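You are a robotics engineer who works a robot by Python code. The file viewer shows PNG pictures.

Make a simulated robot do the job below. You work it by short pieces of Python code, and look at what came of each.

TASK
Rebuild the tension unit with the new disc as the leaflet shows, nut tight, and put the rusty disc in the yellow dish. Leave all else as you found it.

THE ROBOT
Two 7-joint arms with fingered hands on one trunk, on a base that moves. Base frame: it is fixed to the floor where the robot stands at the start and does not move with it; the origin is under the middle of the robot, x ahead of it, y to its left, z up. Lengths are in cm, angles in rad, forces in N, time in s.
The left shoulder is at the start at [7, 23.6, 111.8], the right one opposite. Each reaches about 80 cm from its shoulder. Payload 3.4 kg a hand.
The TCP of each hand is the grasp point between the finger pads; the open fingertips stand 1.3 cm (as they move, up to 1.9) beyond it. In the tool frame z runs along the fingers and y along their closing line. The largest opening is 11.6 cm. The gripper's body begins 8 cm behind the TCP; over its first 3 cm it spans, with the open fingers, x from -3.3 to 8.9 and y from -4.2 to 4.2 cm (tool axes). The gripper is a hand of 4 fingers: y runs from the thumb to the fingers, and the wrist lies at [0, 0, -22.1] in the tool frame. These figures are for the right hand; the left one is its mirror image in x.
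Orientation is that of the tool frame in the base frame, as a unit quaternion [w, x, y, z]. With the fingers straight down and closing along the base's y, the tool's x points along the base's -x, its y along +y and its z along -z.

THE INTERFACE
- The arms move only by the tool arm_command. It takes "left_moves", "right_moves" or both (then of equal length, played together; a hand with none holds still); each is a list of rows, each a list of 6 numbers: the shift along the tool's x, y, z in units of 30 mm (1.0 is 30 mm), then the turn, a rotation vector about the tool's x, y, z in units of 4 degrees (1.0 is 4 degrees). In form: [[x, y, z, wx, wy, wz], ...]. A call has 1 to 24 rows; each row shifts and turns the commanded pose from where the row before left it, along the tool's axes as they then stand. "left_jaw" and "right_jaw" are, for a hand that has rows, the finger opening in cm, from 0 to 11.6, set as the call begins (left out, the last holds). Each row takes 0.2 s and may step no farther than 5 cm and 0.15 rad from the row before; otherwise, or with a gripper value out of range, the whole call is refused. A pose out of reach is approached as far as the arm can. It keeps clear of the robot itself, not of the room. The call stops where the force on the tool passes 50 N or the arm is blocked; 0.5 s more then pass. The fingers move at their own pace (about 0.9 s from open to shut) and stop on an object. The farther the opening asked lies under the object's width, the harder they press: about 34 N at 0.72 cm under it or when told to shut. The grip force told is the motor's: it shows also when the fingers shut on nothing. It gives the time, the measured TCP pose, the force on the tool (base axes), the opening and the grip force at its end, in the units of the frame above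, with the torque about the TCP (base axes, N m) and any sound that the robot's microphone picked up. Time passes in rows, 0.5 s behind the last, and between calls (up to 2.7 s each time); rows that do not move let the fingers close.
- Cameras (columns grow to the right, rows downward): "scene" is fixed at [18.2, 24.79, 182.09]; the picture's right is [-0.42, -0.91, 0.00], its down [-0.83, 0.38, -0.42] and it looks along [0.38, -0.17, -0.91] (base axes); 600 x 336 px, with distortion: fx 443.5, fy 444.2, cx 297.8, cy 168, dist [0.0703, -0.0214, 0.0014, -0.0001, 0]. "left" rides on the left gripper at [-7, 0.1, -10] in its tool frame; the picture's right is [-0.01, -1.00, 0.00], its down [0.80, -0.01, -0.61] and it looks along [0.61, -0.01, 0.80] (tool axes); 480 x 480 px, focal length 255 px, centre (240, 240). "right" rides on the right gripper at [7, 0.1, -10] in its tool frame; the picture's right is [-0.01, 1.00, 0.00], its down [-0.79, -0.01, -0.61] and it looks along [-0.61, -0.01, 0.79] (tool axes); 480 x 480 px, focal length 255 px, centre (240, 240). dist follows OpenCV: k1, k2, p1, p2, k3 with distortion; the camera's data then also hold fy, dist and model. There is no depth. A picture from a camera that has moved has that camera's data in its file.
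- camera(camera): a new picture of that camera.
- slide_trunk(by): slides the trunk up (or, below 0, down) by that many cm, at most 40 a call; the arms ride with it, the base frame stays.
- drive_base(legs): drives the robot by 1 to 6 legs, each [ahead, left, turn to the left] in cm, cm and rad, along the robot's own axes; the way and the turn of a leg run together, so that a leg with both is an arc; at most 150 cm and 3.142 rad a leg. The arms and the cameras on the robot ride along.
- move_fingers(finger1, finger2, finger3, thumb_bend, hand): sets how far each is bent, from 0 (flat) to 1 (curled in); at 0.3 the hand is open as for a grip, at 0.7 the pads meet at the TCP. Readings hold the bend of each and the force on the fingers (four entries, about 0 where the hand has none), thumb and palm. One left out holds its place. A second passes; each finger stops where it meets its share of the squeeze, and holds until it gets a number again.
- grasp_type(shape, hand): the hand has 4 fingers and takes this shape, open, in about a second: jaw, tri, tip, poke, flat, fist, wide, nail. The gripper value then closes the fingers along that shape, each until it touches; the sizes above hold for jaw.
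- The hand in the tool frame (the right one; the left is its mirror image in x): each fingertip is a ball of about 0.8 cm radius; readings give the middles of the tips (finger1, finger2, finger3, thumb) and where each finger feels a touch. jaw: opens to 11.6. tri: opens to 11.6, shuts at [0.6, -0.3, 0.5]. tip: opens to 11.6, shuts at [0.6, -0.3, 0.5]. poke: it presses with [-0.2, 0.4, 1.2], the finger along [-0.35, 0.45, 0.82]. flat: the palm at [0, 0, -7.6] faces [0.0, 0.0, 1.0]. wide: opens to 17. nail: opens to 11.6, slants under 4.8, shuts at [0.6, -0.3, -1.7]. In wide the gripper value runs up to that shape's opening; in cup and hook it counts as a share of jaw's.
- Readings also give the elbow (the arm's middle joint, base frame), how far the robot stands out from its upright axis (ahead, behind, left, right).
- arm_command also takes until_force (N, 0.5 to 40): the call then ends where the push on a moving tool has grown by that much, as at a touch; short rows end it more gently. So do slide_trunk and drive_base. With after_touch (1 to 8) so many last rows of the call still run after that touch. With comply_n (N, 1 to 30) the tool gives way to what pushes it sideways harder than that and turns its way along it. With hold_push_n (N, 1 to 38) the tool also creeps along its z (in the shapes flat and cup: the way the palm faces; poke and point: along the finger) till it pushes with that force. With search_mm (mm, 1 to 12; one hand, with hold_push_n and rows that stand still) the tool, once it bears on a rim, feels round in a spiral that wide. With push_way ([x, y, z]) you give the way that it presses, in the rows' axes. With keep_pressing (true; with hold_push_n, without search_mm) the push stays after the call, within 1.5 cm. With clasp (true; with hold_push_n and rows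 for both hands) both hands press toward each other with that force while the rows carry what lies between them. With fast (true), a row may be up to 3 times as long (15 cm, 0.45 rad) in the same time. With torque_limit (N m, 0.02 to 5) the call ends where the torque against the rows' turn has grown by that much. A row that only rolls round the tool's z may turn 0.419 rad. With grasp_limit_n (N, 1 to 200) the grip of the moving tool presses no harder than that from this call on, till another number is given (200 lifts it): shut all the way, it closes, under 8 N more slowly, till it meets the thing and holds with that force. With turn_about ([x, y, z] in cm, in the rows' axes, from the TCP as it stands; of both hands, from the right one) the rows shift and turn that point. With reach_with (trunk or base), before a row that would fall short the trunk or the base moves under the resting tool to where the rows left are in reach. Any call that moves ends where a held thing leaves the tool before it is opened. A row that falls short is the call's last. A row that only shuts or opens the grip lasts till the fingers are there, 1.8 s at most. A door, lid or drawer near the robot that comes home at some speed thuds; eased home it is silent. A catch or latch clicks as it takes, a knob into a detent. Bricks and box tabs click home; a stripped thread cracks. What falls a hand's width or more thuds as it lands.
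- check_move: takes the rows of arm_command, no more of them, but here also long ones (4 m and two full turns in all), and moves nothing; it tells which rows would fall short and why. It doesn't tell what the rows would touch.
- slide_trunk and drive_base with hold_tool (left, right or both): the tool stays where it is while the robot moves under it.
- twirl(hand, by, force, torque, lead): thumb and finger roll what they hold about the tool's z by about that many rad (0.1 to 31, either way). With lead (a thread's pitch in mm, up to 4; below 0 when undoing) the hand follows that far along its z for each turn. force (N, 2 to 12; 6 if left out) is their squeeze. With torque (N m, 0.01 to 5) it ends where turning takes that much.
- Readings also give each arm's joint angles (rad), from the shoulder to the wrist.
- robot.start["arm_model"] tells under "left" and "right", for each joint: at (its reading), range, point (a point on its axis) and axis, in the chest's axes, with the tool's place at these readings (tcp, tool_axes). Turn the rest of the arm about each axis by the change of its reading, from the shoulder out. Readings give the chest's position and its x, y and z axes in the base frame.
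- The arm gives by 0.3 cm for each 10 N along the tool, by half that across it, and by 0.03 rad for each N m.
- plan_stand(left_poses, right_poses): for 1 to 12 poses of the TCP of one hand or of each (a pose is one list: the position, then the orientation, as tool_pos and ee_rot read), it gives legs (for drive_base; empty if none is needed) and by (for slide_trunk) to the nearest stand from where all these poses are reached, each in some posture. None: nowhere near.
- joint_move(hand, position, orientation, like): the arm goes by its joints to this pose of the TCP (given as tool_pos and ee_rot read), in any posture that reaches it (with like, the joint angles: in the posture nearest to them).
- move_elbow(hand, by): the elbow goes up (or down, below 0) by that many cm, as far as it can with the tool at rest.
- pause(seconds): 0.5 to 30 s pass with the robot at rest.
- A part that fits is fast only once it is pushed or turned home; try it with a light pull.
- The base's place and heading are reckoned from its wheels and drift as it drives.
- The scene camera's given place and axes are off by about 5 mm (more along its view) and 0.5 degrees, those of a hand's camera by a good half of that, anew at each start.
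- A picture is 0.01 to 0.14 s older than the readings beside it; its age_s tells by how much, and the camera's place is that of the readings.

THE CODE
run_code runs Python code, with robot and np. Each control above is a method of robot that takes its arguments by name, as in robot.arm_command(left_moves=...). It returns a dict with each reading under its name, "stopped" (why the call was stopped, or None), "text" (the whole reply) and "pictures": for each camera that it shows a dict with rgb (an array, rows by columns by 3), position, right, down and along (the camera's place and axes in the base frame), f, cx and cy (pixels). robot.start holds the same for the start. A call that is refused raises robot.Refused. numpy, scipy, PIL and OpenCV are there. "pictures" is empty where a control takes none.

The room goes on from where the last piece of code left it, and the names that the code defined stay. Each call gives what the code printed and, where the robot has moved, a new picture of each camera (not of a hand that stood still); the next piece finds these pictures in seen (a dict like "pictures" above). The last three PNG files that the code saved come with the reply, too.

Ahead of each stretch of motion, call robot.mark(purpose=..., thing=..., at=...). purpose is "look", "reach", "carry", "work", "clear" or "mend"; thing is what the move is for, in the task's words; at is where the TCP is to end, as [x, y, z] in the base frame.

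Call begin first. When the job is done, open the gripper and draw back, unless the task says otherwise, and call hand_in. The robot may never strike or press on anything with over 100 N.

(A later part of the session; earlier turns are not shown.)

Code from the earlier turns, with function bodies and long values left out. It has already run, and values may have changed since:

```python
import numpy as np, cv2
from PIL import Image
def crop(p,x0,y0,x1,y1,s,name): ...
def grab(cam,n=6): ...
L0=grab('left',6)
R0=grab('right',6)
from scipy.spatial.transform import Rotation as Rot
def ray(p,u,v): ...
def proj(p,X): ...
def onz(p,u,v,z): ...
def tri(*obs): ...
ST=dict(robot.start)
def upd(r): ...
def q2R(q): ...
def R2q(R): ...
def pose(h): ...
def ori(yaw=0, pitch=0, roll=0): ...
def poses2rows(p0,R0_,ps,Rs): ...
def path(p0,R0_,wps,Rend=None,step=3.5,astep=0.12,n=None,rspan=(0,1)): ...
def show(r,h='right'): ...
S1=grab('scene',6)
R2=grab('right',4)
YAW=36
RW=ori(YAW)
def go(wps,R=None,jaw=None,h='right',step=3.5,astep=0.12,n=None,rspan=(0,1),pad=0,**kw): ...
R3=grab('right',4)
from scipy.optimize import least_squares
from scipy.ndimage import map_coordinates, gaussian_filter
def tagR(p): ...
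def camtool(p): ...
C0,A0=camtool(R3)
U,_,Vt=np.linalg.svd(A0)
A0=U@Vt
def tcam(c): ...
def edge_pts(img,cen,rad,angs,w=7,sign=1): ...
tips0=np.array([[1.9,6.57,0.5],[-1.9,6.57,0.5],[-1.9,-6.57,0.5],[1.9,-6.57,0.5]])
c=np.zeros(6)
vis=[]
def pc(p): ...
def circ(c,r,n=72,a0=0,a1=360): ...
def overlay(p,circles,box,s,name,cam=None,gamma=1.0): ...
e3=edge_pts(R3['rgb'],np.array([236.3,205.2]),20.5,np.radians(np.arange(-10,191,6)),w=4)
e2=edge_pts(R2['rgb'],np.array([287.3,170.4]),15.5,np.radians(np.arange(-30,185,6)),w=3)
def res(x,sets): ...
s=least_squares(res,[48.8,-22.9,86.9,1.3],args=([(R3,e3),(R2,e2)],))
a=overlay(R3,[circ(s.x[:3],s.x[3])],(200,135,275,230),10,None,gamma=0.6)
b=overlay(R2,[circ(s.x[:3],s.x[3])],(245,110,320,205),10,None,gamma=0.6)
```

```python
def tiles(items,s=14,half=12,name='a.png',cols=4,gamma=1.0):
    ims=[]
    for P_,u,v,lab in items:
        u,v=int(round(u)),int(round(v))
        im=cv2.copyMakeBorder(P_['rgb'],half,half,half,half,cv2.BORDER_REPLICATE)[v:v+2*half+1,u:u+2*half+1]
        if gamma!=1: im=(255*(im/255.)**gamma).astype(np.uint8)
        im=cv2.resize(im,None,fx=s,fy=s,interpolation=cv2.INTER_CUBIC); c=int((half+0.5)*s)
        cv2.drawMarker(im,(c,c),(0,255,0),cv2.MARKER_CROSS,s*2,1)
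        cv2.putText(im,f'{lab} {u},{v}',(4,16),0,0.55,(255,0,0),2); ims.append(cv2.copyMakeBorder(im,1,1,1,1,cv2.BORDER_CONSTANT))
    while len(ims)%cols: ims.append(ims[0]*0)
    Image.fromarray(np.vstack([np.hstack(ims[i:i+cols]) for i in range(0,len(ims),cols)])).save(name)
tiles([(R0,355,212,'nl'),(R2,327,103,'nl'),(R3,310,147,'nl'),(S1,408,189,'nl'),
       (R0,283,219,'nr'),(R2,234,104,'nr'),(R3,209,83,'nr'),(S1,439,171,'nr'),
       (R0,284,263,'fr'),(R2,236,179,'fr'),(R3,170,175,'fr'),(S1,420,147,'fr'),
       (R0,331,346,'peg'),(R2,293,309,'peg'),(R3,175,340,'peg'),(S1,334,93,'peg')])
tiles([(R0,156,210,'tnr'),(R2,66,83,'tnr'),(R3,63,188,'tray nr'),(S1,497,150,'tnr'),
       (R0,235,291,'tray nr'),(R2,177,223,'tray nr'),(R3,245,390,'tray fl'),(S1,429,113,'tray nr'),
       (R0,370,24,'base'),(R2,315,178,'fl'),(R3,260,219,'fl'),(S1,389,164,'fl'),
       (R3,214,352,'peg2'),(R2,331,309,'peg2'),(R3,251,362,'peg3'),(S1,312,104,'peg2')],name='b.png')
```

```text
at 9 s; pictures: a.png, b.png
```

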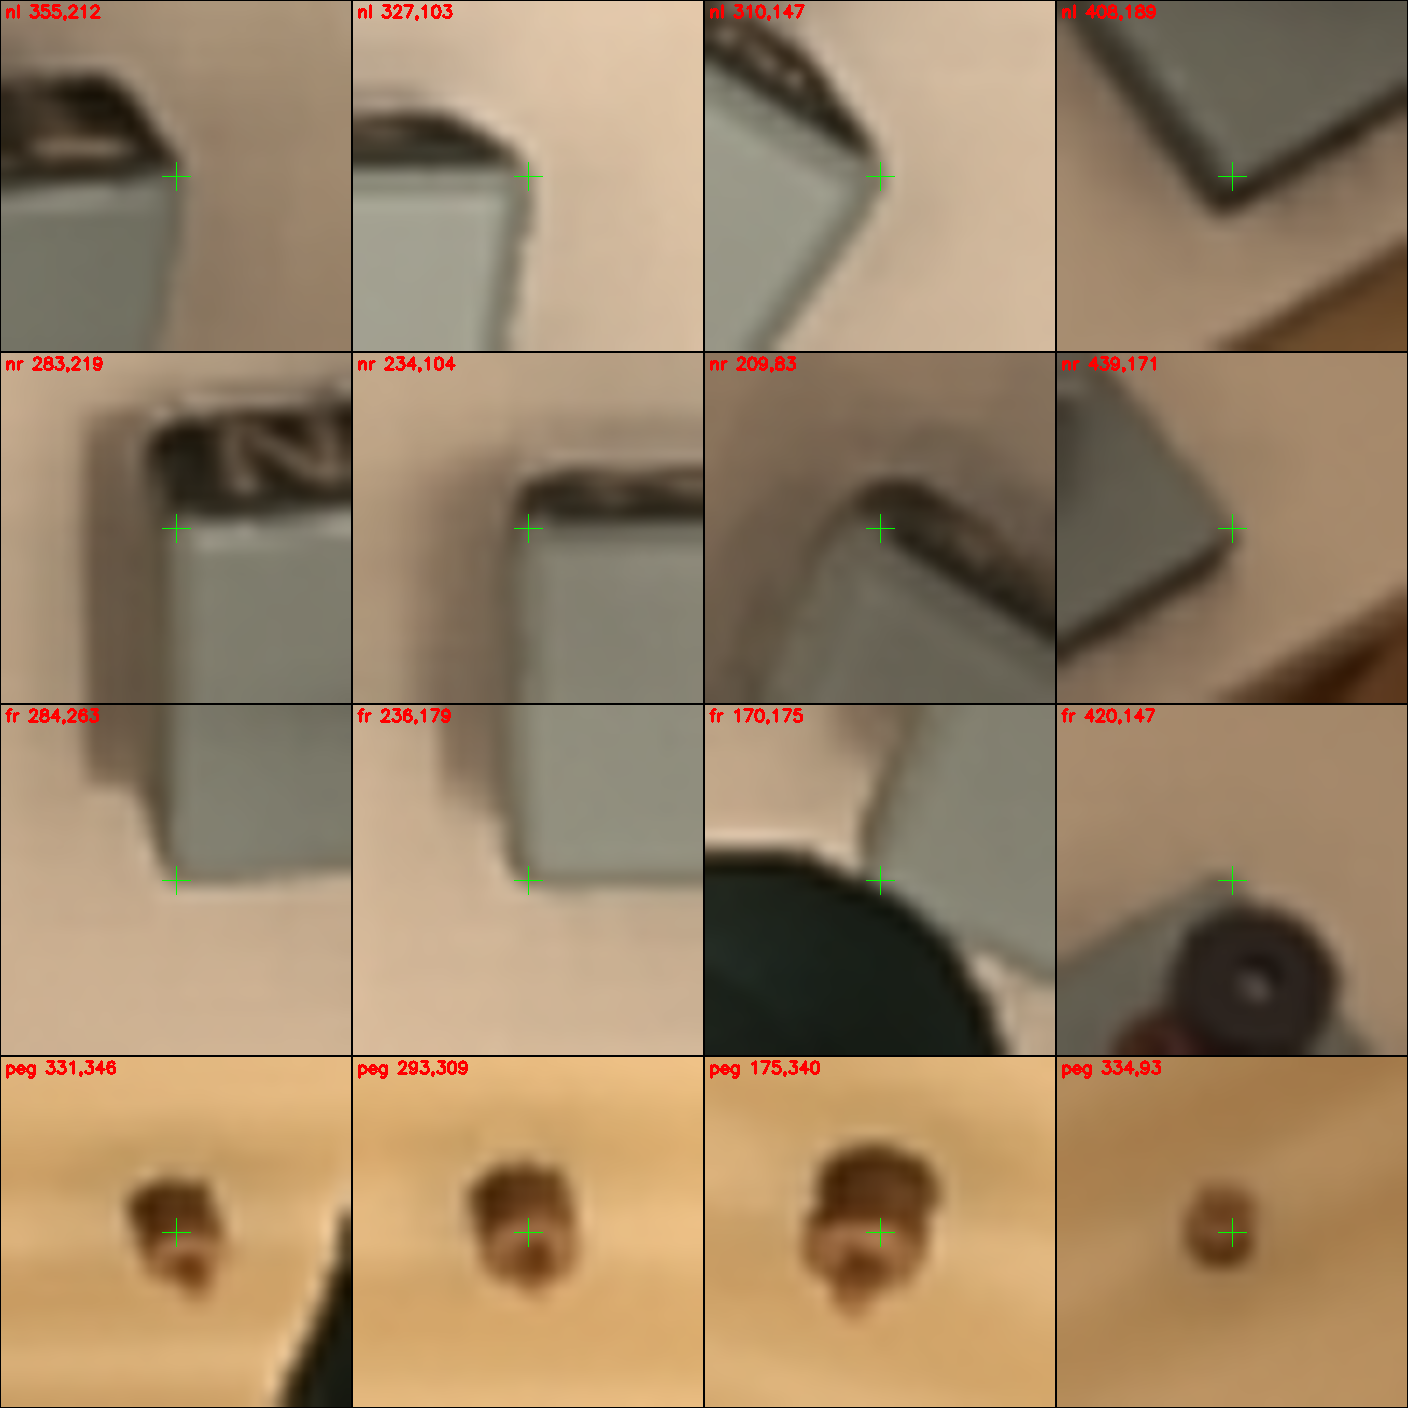

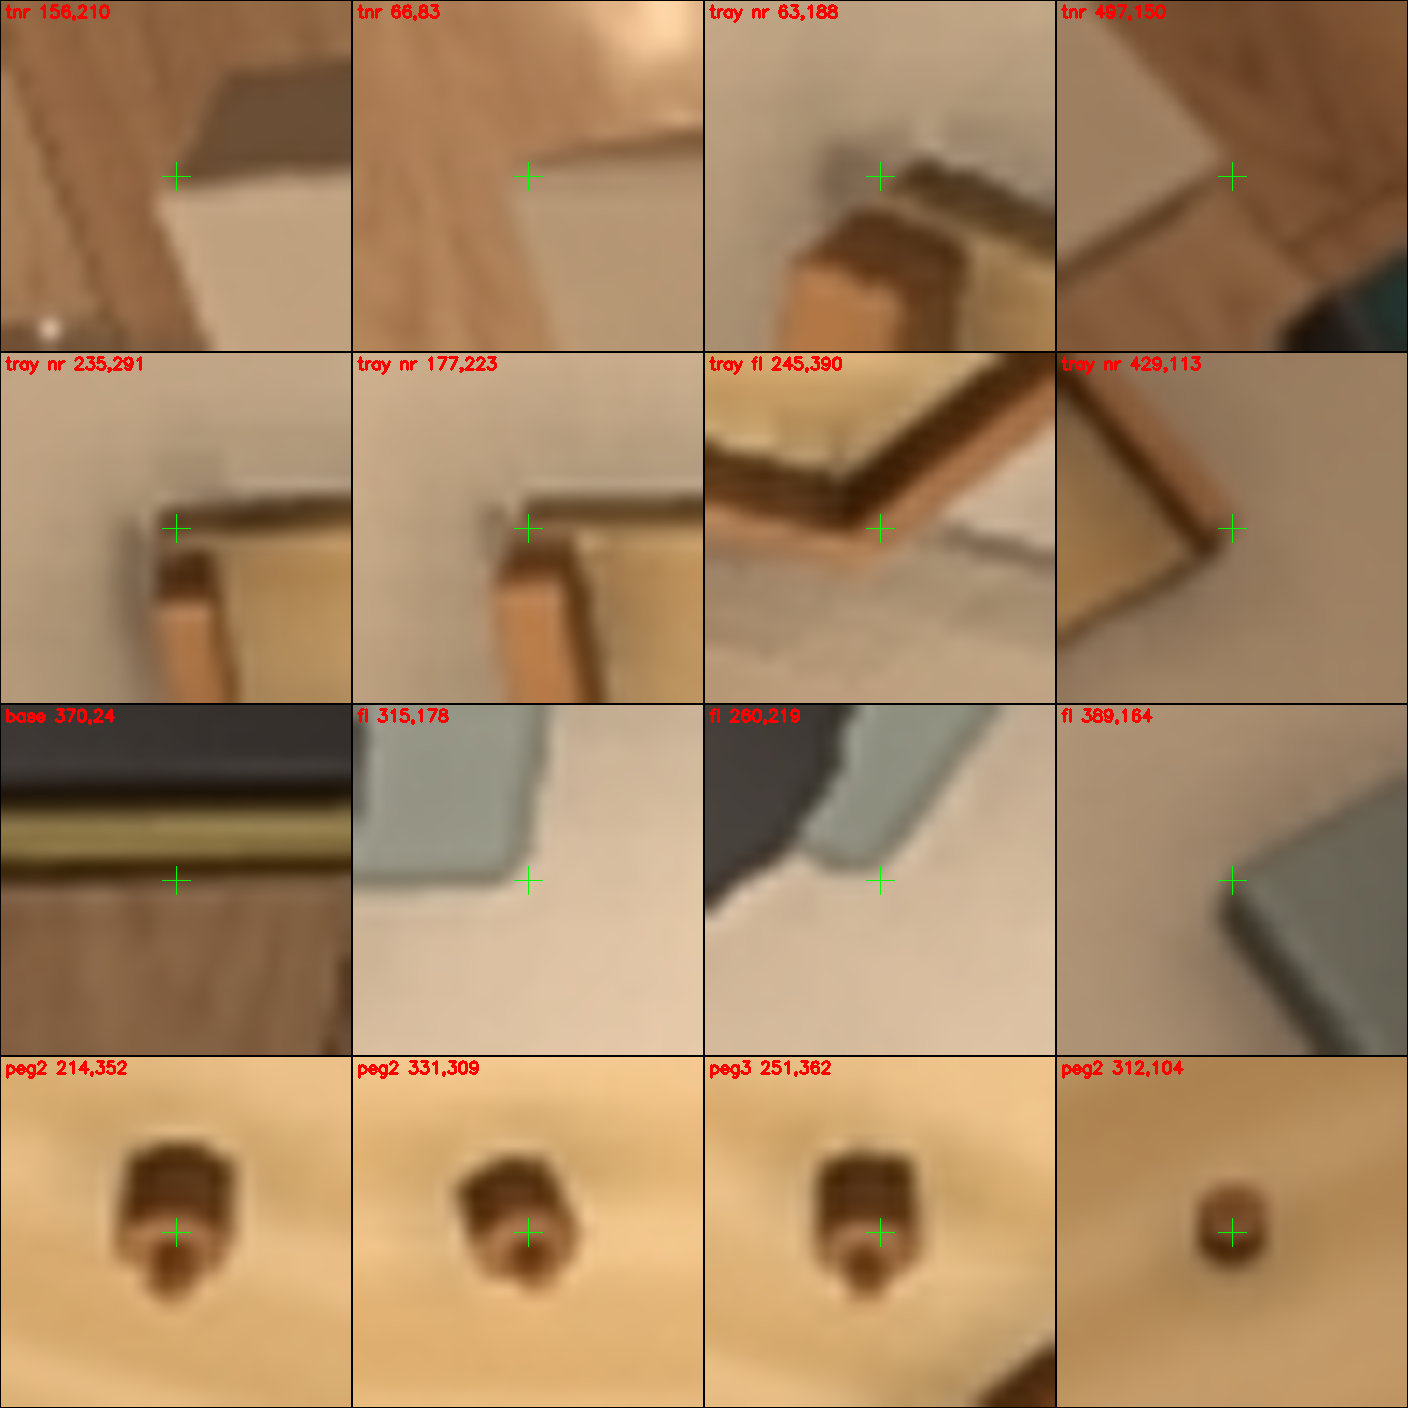

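```python
def corr(p,c,dp=(0,0,0),dr=(0,0,0)):
    # c: correction in the camera's own axes (shift 3, turn 3); dp, dr: world pose error
    A=np.array([p['right'],p['down'],p['along']],float); U,_,Vt=np.linalg.svd(A); A=U@Vt
    pos=np.array(p['position'])+c[:3]@A+np.array(dp)
    A=Rot.from_rotvec(c[3:6]).as_matrix().T@A
    A=Rot.from_rotvec(dr).apply(A)
    q=dict(p); q.update(position=pos,right=A[0],down=A[1],along=A[2])
    if 'dist' not in p: q['cx']=q['cy']=239.5
    return q
views={'R0':R0,'R2':R2,'R3':R3,'S':S1}
obs={'nl':{'R0':(355.5,211.3),'R2':(327.2,102.6),'R3':(310.4,146.2),'S':(407.5,189.5)},
'nr':{'R0':(282.3,218.3),'R2':(233.3,103.5),'R3':(206.8,81.3),'S':(439.5,171)},
'fr':{'R0':(283.2,263.4),'R2':(235.2,179.3),'S':(419.5,146)},
'fl':{'R2':(314.6,178.4),'R3':(258.8,219.3),'S':(388.5,163.7)},
'peg1':{'R0':(331.3,347.3),'R2':(293.1,310.4),'R3':(173.9,341.6),'S':(333.5,92.2)},
'peg2':{'R2':(330.8,310.2),'R3':(213.6,353.3),'S':(312.2,103.2)},
'tnr':{'R0':(154.6,211.3),'R2':(64.8,82.6),'S':(496.5,149)},
'trnr':{'R0':(233.7,296.2),'R2':(174.6,227.1),'R3':(56.8,194),'S':(429.2,112.2)},
'trfl':{'R3':(243.6,393.2),'S':(256,93.3)},
'nut':{'R0':(332.6,278.6),'R2':(287.4,170.4),'R3':(236.2,205.3),'S':(421.7,154.6)},
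'disc':{'R3':(267.0,331.7),'S':(318.9,135.3)}}
names=list(obs); X0=np.array([tri(*[(views[k],)+v for k,v in obs[n].items()])[0] for n in names])
def cams(x):
    c=x[:6]; return {'R0':corr(R0,c,x[12:15],x[15:18]),'R2':corr(R2,c,x[18:21],x[21:24]),'R3':corr(R3,c,x[24:27],x[27:30]),'S':corr(S1,x[6:12])}
sig=np.r_[[.25]*3,[.005]*3,.5,.5,.8,[.009]*3,.3,.3,.05,.001,.001,.004,[.05]*3,[.001]*3,[.05]*3,[.001]*3]
TC=tcam(np.zeros(6)); TC['position']=np.array([7,0.1,-10.])
def resb(x):
    C=cams(x); X=x[31:].reshape(-1,3); out=[x[:30]/sig]
    for n,Xi in zip(names,X):
        for k,uv in obs[n].items(): out.append((proj(C[k],Xi)[0]-uv)/(0.25 if n=='nut' and k!='S' else 0.6))
    Xd=dict(zip(names,X))
    out.append(np.array([Xd[a][2]-Xd['nl'][2] for a in('nr','fr','fl')])/0.04)
    out.append((Xd['nut'][:2]-(Xd['nl']+Xd['nr']+Xd['fr']+Xd['fl'])[:2]/4)/0.06)
    out.append([(Xd['peg1'][2]-Xd['peg2'][2])/0.02,(Xd['trnr'][2]-Xd['trfl'][2])/0.04])
    for k,e in(('R3',e3),('R2',e2)):
        out.append([(np.mean([np.linalg.norm(onz(C[k],u,v,Xd['nut'][2])[:2]-Xd['nut'][:2]) for u,v,_ in e])-x[30])/0.012])
    t=corr(TC,x[:6]); uv=proj(t,[[1.87,0,.45],[-1.87,0,.45]])
    out.append([(uv[0,0]-233.8)/1.0,(uv[1,0]-236.2)/1.0,(uv[0,1]-189)/2,(uv[1,1]-254)/2])
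    return np.concatenate([np.ravel(o) for o in out])
sb=least_squares(resb,np.r_[np.zeros(30),1.4,X0.ravel()])
x=sb.x; cov=np.linalg.inv(sb.jac.T@sb.jac); sd=np.sqrt(np.diag(cov))
print('chi2',2*sb.cost,len(sb.fun)-len(x)); print('mount',x[:6].round(4),sd[:6].round(4)); print('scene',x[6:12].round(3)); print('drive',x[12:18].round(3)); print('r',x[30])
for n,Xi,si in zip(names,x[31:].reshape(-1,3),sd[31:].reshape(-1,3)): print(n,Xi.round(2),si.round(2))
CM=x[:6].copy(); CS=cams(x); print(sb.fun[-4:])
```

```text
chi2 22.147453866000355 51
mount [ 0.199   0.0248  0.2165  0.0047 -0.0036  0.001 ] [0.0518 0.0759 0.1831 0.0027 0.0034 0.0038]
scene [ 0.42  -0.124 -0.005  0.001  0.001  0.001]
drive [-0.09  -0.06  -0.016  0.    -0.     0.001]
r 1.4043105926678328
nl [ 44.54 -18.27  78.34] [0.11 0.12 0.28]
nr [ 45.54 -27.92  78.35] [0.12 0.08 0.28]
fr [ 53.83 -27.07  78.35] [0.16 0.1  0.28]
fl [ 52.83 -17.36  78.34] [0.15 0.13 0.28]
peg1 [ 78.52 -14.34  78.19] [0.34 0.19 0.3 ]
peg2 [77.87 -7.41 78.19] [0.33 0.23 0.3 ]
tnr [ 45.57 -46.03  76.08] [0.17 0.2  0.4 ]
trnr [ 61.81 -34.97  78.18] [0.22 0.13 0.31]
trfl [87.3   5.45 78.18] [0.42 0.33 0.31]
nut [ 49.13 -22.67  86.25] [0.12 0.08 0.24]
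disc [67.6  -4.51 78.61] [0.27 0.24 0.3 ]
[ 0.17998005 -0.49986562 -0.19206204 -0.22357883]
at 9 s; pictures: none, as the robot has not moved
```

```python
AX=np.array([49.13,-22.67])
def rings(spec,ax=None):
    ax=AX if ax is None else ax
    return [circ([ax[0],ax[1],z],r,60) for z,r in spec]
spec=[(86.25,1.4),(84.95,1.4),(84.5,1.05),(82.7,1.05),(81.8,1.6),(78.4,1.6)]
a=overlay(R0,rings(spec),(298,225,352,292),14,None,cam=CS['R0'],gamma=0.6)
b=overlay(R3,rings(spec),(210,140,264,207),14,None,cam=CS['R3'],gamma=0.6)
Image.fromarray(np.hstack([a,b])).save('a.png')
overlay(L0,[],(400,85,480,160),14,'b.png',gamma=0.6)
print(ST['right_tool_pos'],corr(R3,CM)['position'])
```

```text
[48.22, -23.42, 90.51] [ 42.52821785 -27.10994716 100.403462  ]
at 9 s; pictures: a.png, b.png
```

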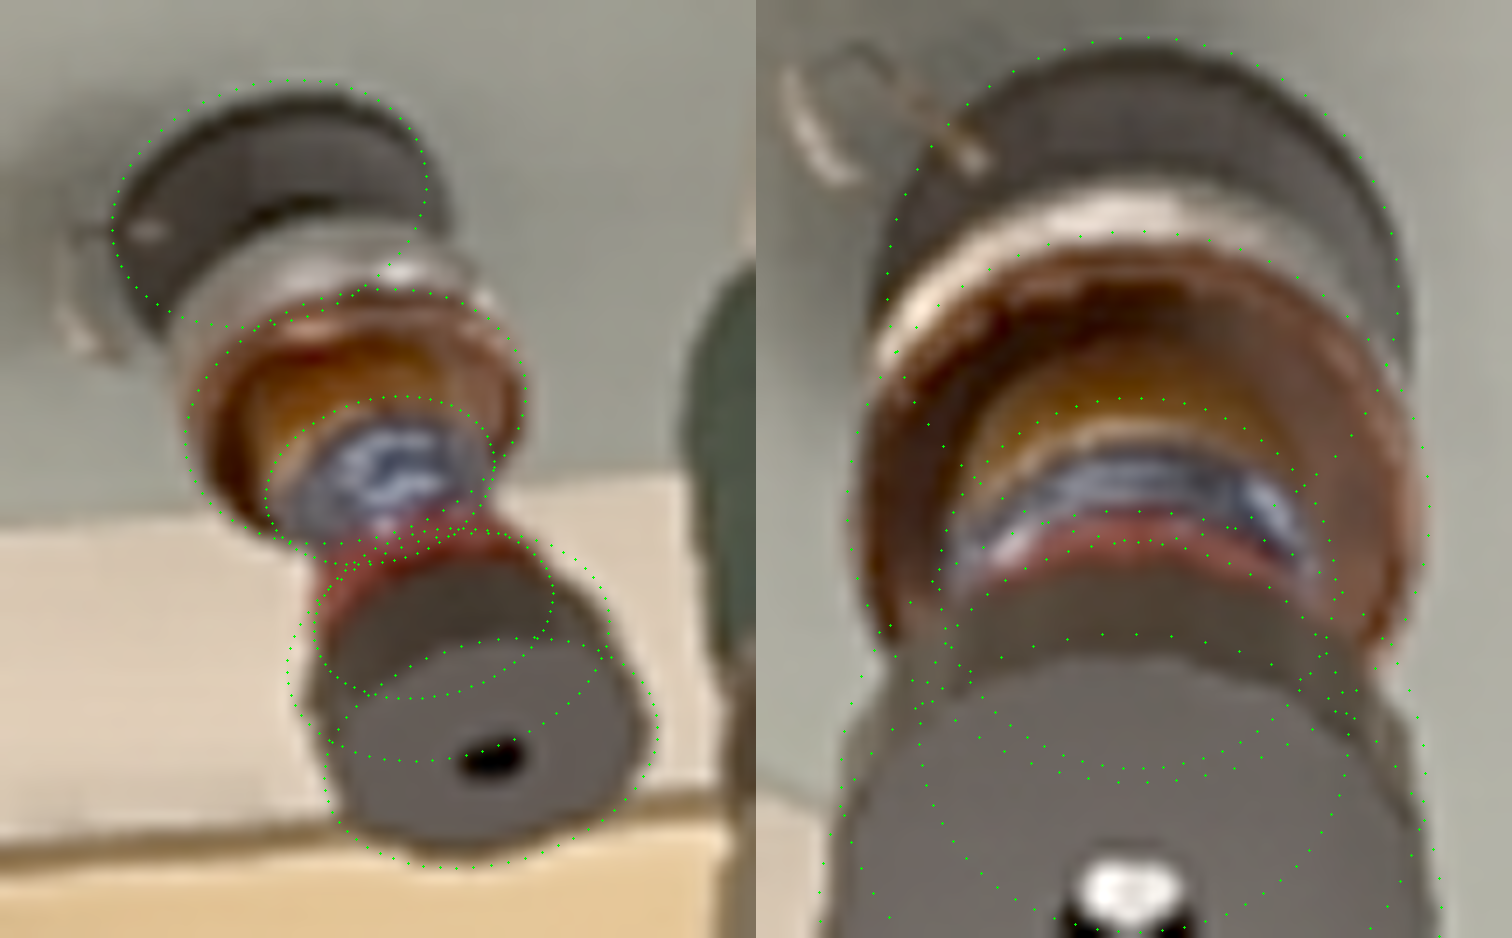

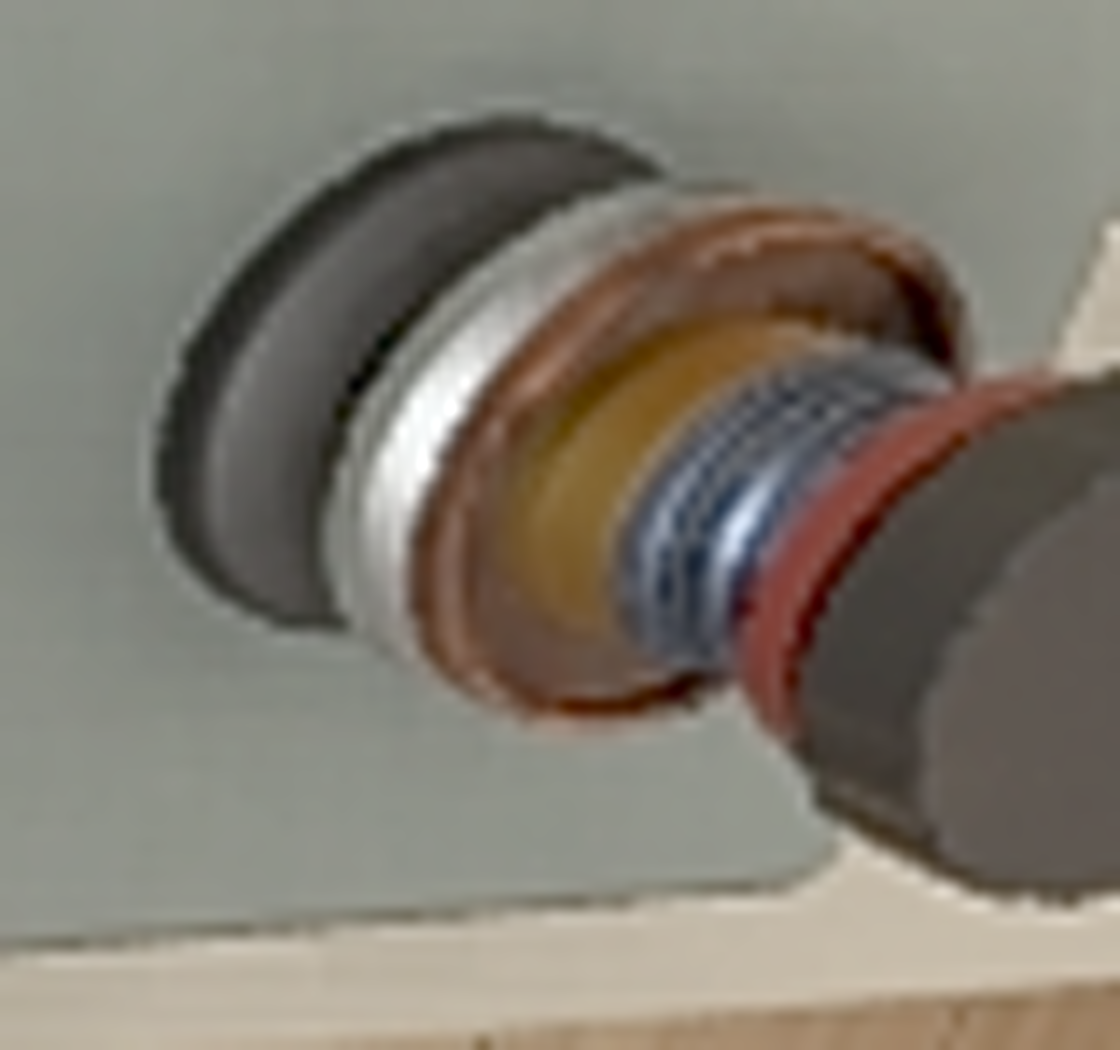

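```python
robot.mark(purpose='reach',thing='nut',at=[49.13,-22.67,86.2])
r=go([[49.05,-22.73,88.2],[49.13,-22.67,86.2]],jaw=2.6,step=1.2)
print(ST['right_fingertips'],ST['right_joint angles'])
R4=tagR(grab('right',4))
overlay(R4,rings([(86.25,1.4),(81.8,1.6)]),(170,150,305,300),8,'a.png',cam=corr(R4,CM),gamma=0.6)
print(camtool(R4)[0])
```

```text
t 10.6 stopped None pos [49.08, -22.42, 86.46] q [0.0, -0.311, 0.95, -0.002] F [0.6, -0.6, -0.6] T [0.0, 0.0, 0.01] w 2.62 gf 0.1 ff [0.1, 0.0, 0.0, 0.1, 0.0, 0.0]
[[1.84, 2.07, 0.51], [-1.85, 2.17, 0.49], [-1.81, -2.07, 0.56], [1.81, -2.08, 0.55]] [-0.461, 2.037, 0.232, 2.293, -1.421, 1.103, 1.888]
[  6.97495749  -0.02893768 -10.00128645]
at 11 s; pictures: scene, right, a.png
```

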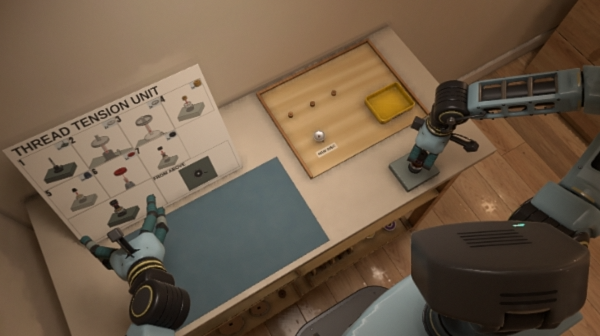

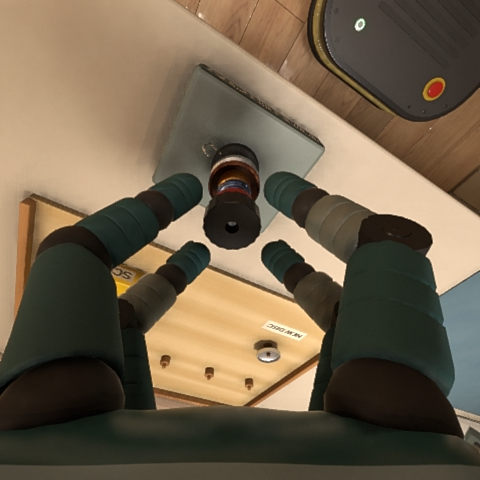

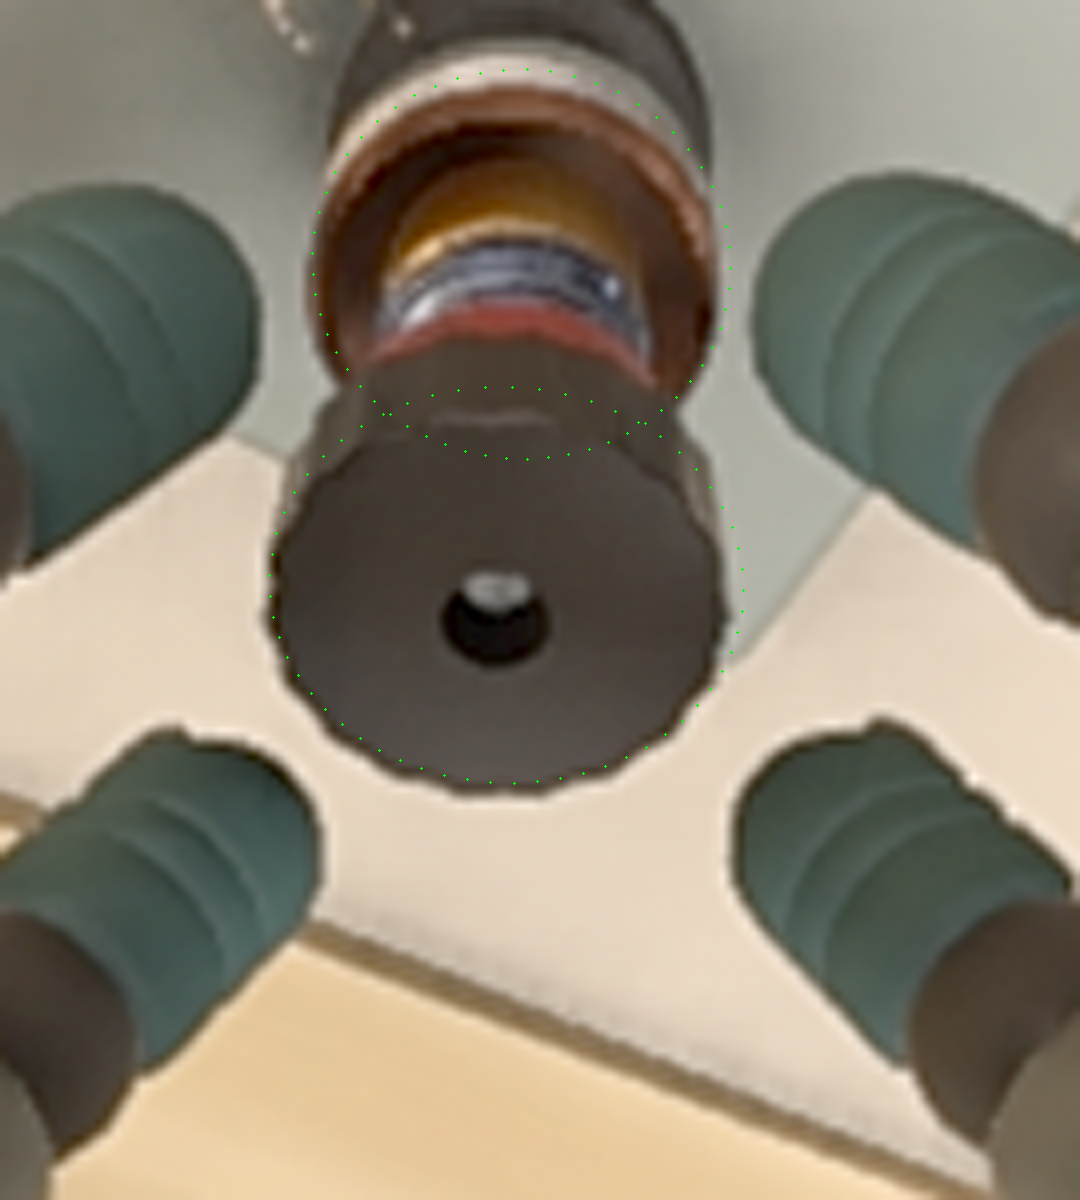

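```python
tiles([(R4,324,148,'nl'),(R4,199,66,'nr'),(R4,165,362,'peg1'),(R4,209,374,'peg2'),
       (R4,267,353,'disc'),(R4,17,202,'trnr'),(R4,232,227,'hole'),(R3,236,205,'hole'),
       (R2,287,170,'hole'),(R3,267,332,'disc'),(R4,249,385,'peg3'),(R0,333,279,'hole')],gamma=0.7)
```

```text
at 11 s; pictures: a.png
```

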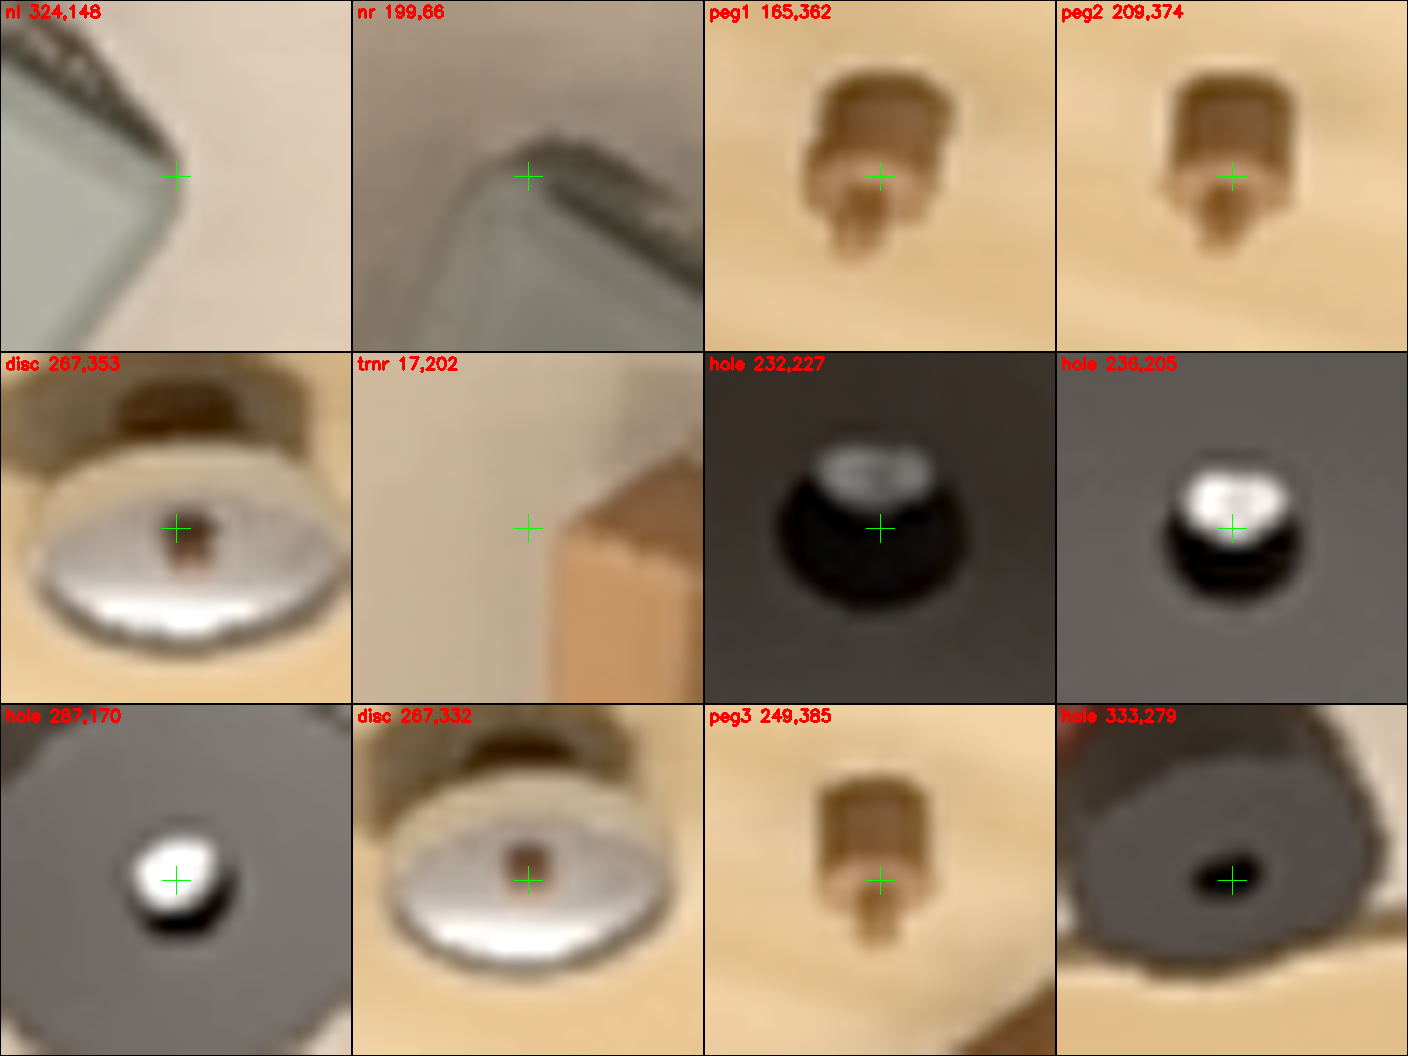

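```python
views['R4']=R4
for n,uv in dict(nl=(324.7,147.9),nr=(197,64.3),peg1=(164.2,362.6),peg2=(208.8,374.5),trnr=(18.8,202.2),nut=(231.4,227),disc=(267.8,355.9)).items(): obs[n]['R4']=uv
obs['nut'].update(R3=(236.1,205.5),R2=(287.3,170.3),R0=(332.7,278.7)); obs['disc']['R3']=(267,333)
def BA(views,obs,width={}):
    names=list(obs); vk=[k for k in views if k!='S']; nv=len(vk)
    X0=np.array([tri(*[(views[k],)+v for k,v in obs[n].items()])[0] for n in names])
    sig=np.r_[[.25]*3,[.005]*3,.5,.5,.8,[.009]*3]
    for k in vk: sig=np.r_[sig,[.3,.3,.05,.001,.001,.004] if k=='R0' else [.05]*3+[.001]*3]
    m=len(sig)
    def cams(x):
        C={k:corr(views[k],x[:6],x[12+6*i:15+6*i],x[15+6*i:18+6*i]) for i,k in enumerate(vk)}; C['S']=corr(views['S'],x[6:12]); return C
    def f(x):
        C=cams(x); X=x[m+1:].reshape(-1,3); out=[x[:m]/sig]; Xd=dict(zip(names,X))
        for n,Xi in Xd.items():
            for k,uv in obs[n].items(): out.append((proj(C[k],Xi)[0]-uv)/(0.25 if n=='nut' and k!='S' else 0.6))
        out.append(np.array([Xd[a][2]-Xd['nl'][2] for a in('nr','fr','fl')])/0.04)
        out.append((Xd['nut'][:2]-(Xd['nl']+Xd['nr']+Xd['fr']+Xd['fl'])[:2]/4)/0.06)
        out.append([(Xd['peg1'][2]-Xd['peg2'][2])/0.02,(Xd['trnr'][2]-Xd['trfl'][2])/0.04])
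        for k,w in width.items(): out.append([(np.ptp(proj(C[k],circ(Xd['nut'],x[m]))[:,0])-w)/0.4])
        uv=proj(corr(TC,x[:6]),[[1.85,0,.5],[-1.85,0,.5]])
        out.append([(uv[0,0]-233.3)/1.0,(uv[1,0]-235.7)/1.0,(uv[0,1]-189)/2,(uv[1,1]-254)/2])
        return np.concatenate([np.ravel(o) for o in out])
    s=least_squares(f,np.r_[np.zeros(m),1.4,X0.ravel()]); x=s.x; sd=np.sqrt(np.diag(np.linalg.inv(s.jac.T@s.jac)))
    print('chi2',round(2*s.cost,1),len(s.fun)-len(x),'r',x[m].round(3)); print('mount',x[:6].round(4),sd[:6].round(4))
    for i,k in enumerate(vk): print(k,x[12+6*i:18+6*i].round(3))
    for n,Xi,si in zip(names,x[m+1:].reshape(-1,3),sd[m+1:].reshape(-1,3)): print(n,Xi.round(2),si.round(2))
    return x[:6].copy(),cams(x),dict(zip(names,x[m+1:].reshape(-1,3)))
CM,CS,XD=BA(views,obs,{'R3':43.5,'R4':57.0,'R2':32.0})
TCc=corr(TC,CM)
def intool(u,v,z): return onz(TCc,u,v,z)
for z in(0,0.2,0.4,0.6): print(z,intool(231.4,227,z))
def tcp_from_cam(p):
    A=np.array([p['right'],p['down'],p['along']]); Rm=Rot.from_matrix(A.T@A0); return np.array(p['position'])-Rm.apply([7,0.1,-10]),Rm
for P_ in(R2,R3,R4): print(tcp_from_cam(P_)[0].round(2))
```

```text
chi2 40.5 66 r 1.363
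mount [ 0.255  -0.0279  0.2196  0.0022 -0.0056  0.0006] [0.05   0.0748 0.1776 0.0025 0.0032 0.0037]
R0 [-0.065 -0.045 -0.019  0.    -0.     0.002]
R2 [ 0.068  0.006  0.046 -0.    -0.    -0.   ]
R3 [-0.002  0.015 -0.009 -0.     0.001  0.   ]
R4 [-0.064 -0.015 -0.018  0.    -0.    -0.   ]
nl [ 44.58 -18.29  78.37] [0.1  0.1  0.24]
nr [ 45.56 -27.89  78.37] [0.1  0.07 0.24]
fr [ 53.88 -27.06  78.38] [0.14 0.09 0.24]
fl [ 52.88 -17.36  78.37] [0.13 0.11 0.24]
peg1 [ 78.62 -14.33  78.21] [0.29 0.18 0.26]
peg2 [77.94 -7.39 78.21] [0.29 0.21 0.26]
tnr [ 45.62 -46.02  76.1 ] [0.16 0.19 0.37]
trnr [ 61.82 -34.96  78.28] [0.19 0.12 0.27]
trfl [87.38  5.45 78.29] [0.38 0.3  0.27]
nut [ 49.16 -22.66  86.28] [0.11 0.07 0.21]
disc [67.65 -4.49 78.84] [0.24 0.22 0.26]
0 [ 0.16321543 -0.12266284  0.        ]
0.2 [ 0.02612822 -0.13239226  0.2       ]
0.4 [-0.11095899 -0.14212168  0.4       ]
0.6 [-0.2480462  -0.15185109  0.6       ]
[ 47.63 -27.26  97.97]
[ 48.26 -23.35  90.56]
[ 49.19 -22.51  86.47]
at 11 s; pictures: none, as the robot has not moved
```

```python
Z=[0,0,0,0,0,0]
def cmd(rows,jaw=None,**kw):
    a={'right_moves':[[float(v) for v in q] for q in rows]}
    if jaw is not None: a['right_jaw']=jaw
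    r=upd(robot.arm_command(**a,**kw)); show(r); 
    ex=[l for l in r['text'].split('\n') if not l.startswith(('left_','right_','clock','trunk','robot x','stands','chest'))]
    if ex: print('   ',ex)
    return r
r=cmd([[0.01,-0.043,0.09,0,0,0]])
print(tcp_from_cam(r['pictures']['right'])[0].round(2))
r=cmd([Z],jaw=0,grasp_limit_n=14)
print(r['text'])
R5=tagR(grab('right',4)); print(tcp_from_cam(R5)[0].round(2))
overlay(R5,[],(170,150,305,300),8,'a.png',gamma=0.6)
```

```text
t 11.1 stopped None pos [49.25, -22.56, 86.2] q [-0.001, -0.311, 0.95, -0.001] F [-0.3, 0.0, -0.1] T [0.03, 0.0, -0.02] w 2.62 gf 0.1 ff [0.0, 0.0, 0.1, 0.1, 0.0, 0.1]
    ["right joints allow a turn about the tool's z of: [1.222, -4.887]"]
Traceback (most recent call last):
  File "code19", line 11, in <module>
    print(tcp_from_cam(r['pictures']['right'])[0].round(2))
                       ~~~~~~~~~~~~~^^^^^^^^^
KeyError: 'right'
at 11 s; pictures: scene
```

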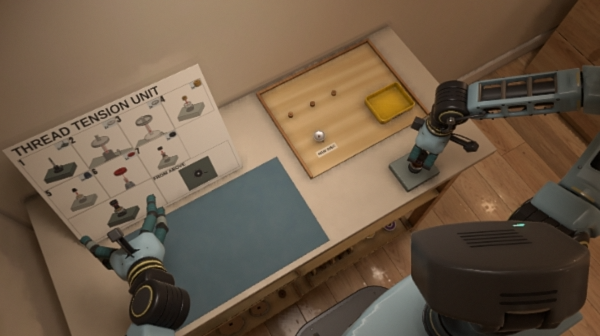

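```python
r=cmd([Z],jaw=0,grasp_limit_n=14)
print(r['text'])
R5=tagR(grab('right',4)); print(tcp_from_cam(R5)[0].round(2))
overlay(R5,[],(170,150,305,300),8,'a.png',gamma=0.6);
```

```text
t 12.8 stopped None pos [49.28, -22.56, 85.96] q [-0.001, -0.31, 0.951, 0.0] F [3.2, 2.4, -0.7] T [0.01, 0.02, 0.03] w 0.22 gf 10.5 ff [0.0, 4.4, 5.0, 0.1, 0.1, 0.1]
    ["right joints allow a turn about the tool's z of: [1.222, -4.887]"]
clock: 12.8
left_tool_pos: [54.98, 43.76, 101.03]
left_ee_rot: [0.513, -0.09, 0.852, 0.052]
left_wrist_force: [0.3, 0.8, -0.3]
left_mean force: [-0.27, 0.12, 0.13]
left_wrist_torque: [-0.02, 0.02, -0.04]
left_grip_width: 11.61
left_grip_force: 0.1
left_shape: jaw
left_bend: [0.3, 0.3, 0.3, 0.3]
left_finger forces: [0.0, 0.1, 0.1, 0.1, 0.0, 0.0]
left_fingertips: [[-1.93, 6.57, 0.48], [1.91, 6.66, 0.51], [1.91, -6.6, 0.46], [-1.9, -6.56, 0.46]]
left_joint angles: [1.527, 1.822, -1.538, 2.501, -2.508, 0.887, -0.421]
left_elbow: [8.82, 53.81, 112.1]
right_tool_pos: [49.28, -22.56, 85.96]
right_ee_rot: [-0.001, -0.31, 0.951, 0.0]
right_wrist_force: [3.2, 2.4, -0.7]
right_mean force: [0.65, 0.32, 0.15]
right_wrist_torque: [0.01, 0.02, 0.03]
right_grip_width: 0.22
right_grip_force: 10.5
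right_shape: tip
right_bend: [0.71, 0.7, 0.7, 0.72]
right_finger forces: [0.0, 4.4, 5.0, 0.1, 0.1, 0.1]
right_fingertips: [[1.94, 0.57, 0.39], [-1.91, 0.87, 0.33], [-1.9, -0.94, 0.45], [1.89, -0.58, 0.39]]
right_touch: [-, [-1.3, 0.53, 0.38], [-1.3, -0.64, 0.38], -]
right_joint angles: [-0.469, 2.035, 0.229, 2.29, -1.428, 1.094, 1.888]
right_elbow: [30.81, -43.02, 121.66]
right joints allow a turn about the tool's z of: [1.222, -4.887]
trunk travel left (down, up): [-62.3, 31.7]
robot x, y, heading: [11.01, 3.05, 0.105]
stands out: [51.2, 26.3, 57.3, 55.4]
chest position: [11.2, 3.14, 111.55]
chest axes: [[0.9949, 0.1011, -0.0022], [-0.1011, 0.9949, -0.0003], [0.0022, 0.0005, 1.0]]
[ 49.26 -22.59  86.06]
at 13 s; pictures: scene, right, a.png
```

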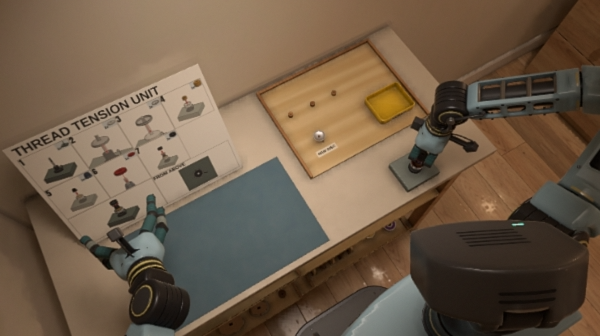

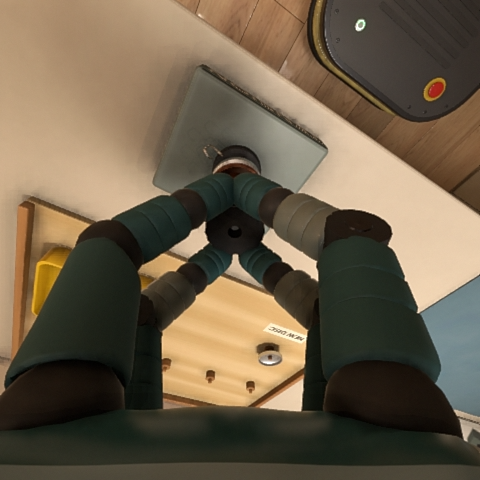

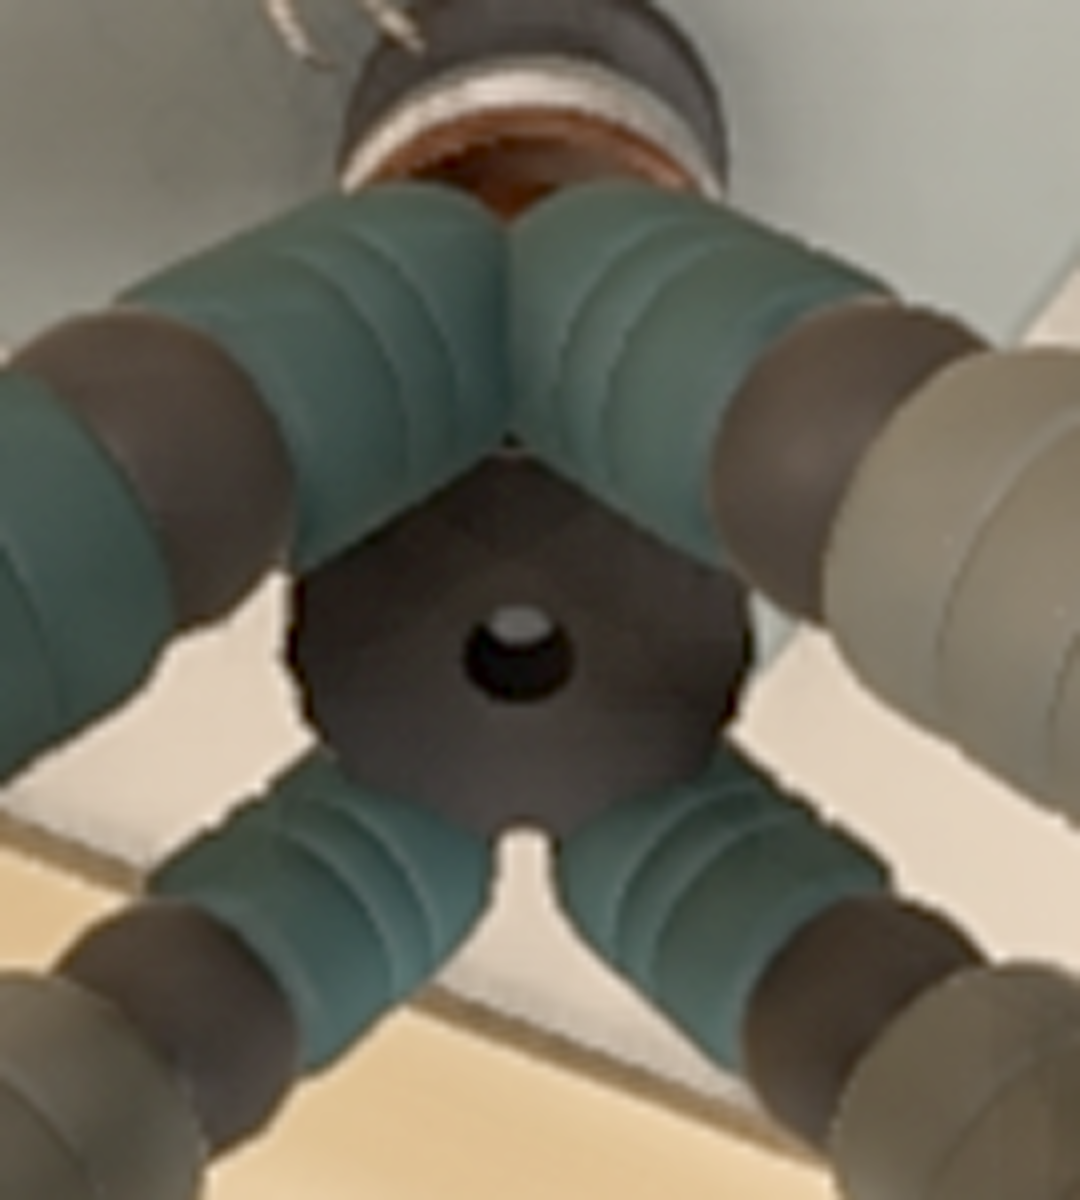

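```python
for z in(-0.22,0,0.2): print(z,intool(234.3,231.0,z))
robot.mark(purpose='reach',thing='nut',at=[50.9,-21.35,86.1])
r=cmd([Z,[-0.15,0,0,0,0,0],[-0.3,0,-0.02,0,0,0],[-0.22,0,0,0,0,0]],jaw=3.6)
R6=tagR(grab('right',4)); print(tcp_from_cam(R6)[0].round(2),ST['right_fingertips'])
overlay(R6,[circ([1.88,0,-0.1],1.36),circ([1.88,0,-0.1],0.3,20)],(160,130,310,280),8,'a.png',cam=TCc,gamma=0.6);
```

```text
-0.22 [ 0.08920376  0.01476186 -0.22      ]
0 [-0.06674983  0.00696684  0.        ]
0.2 [-2.08525828e-01 -1.19548688e-04  2.00000000e-01]
t 14.8 stopped None pos [50.7, -21.36, 86.01] q [-0.002, -0.31, 0.951, 0.0] F [-0.5, -0.6, 0.1] T [0.03, 0.02, -0.01] w 3.63 gf 0.2 ff [0.0, 0.1, 0.0, 0.0, 0.0, 0.0]
    ["right joints allow a turn about the tool's z of: [1.222, -4.887]"]
[ 50.73 -21.5   85.95] [[1.83, 2.63, 0.42], [-1.91, 2.61, 0.36], [-1.84, -2.62, 0.38], [1.71, -2.62, 0.46]]
at 15 s; pictures: scene, right, a.png
```

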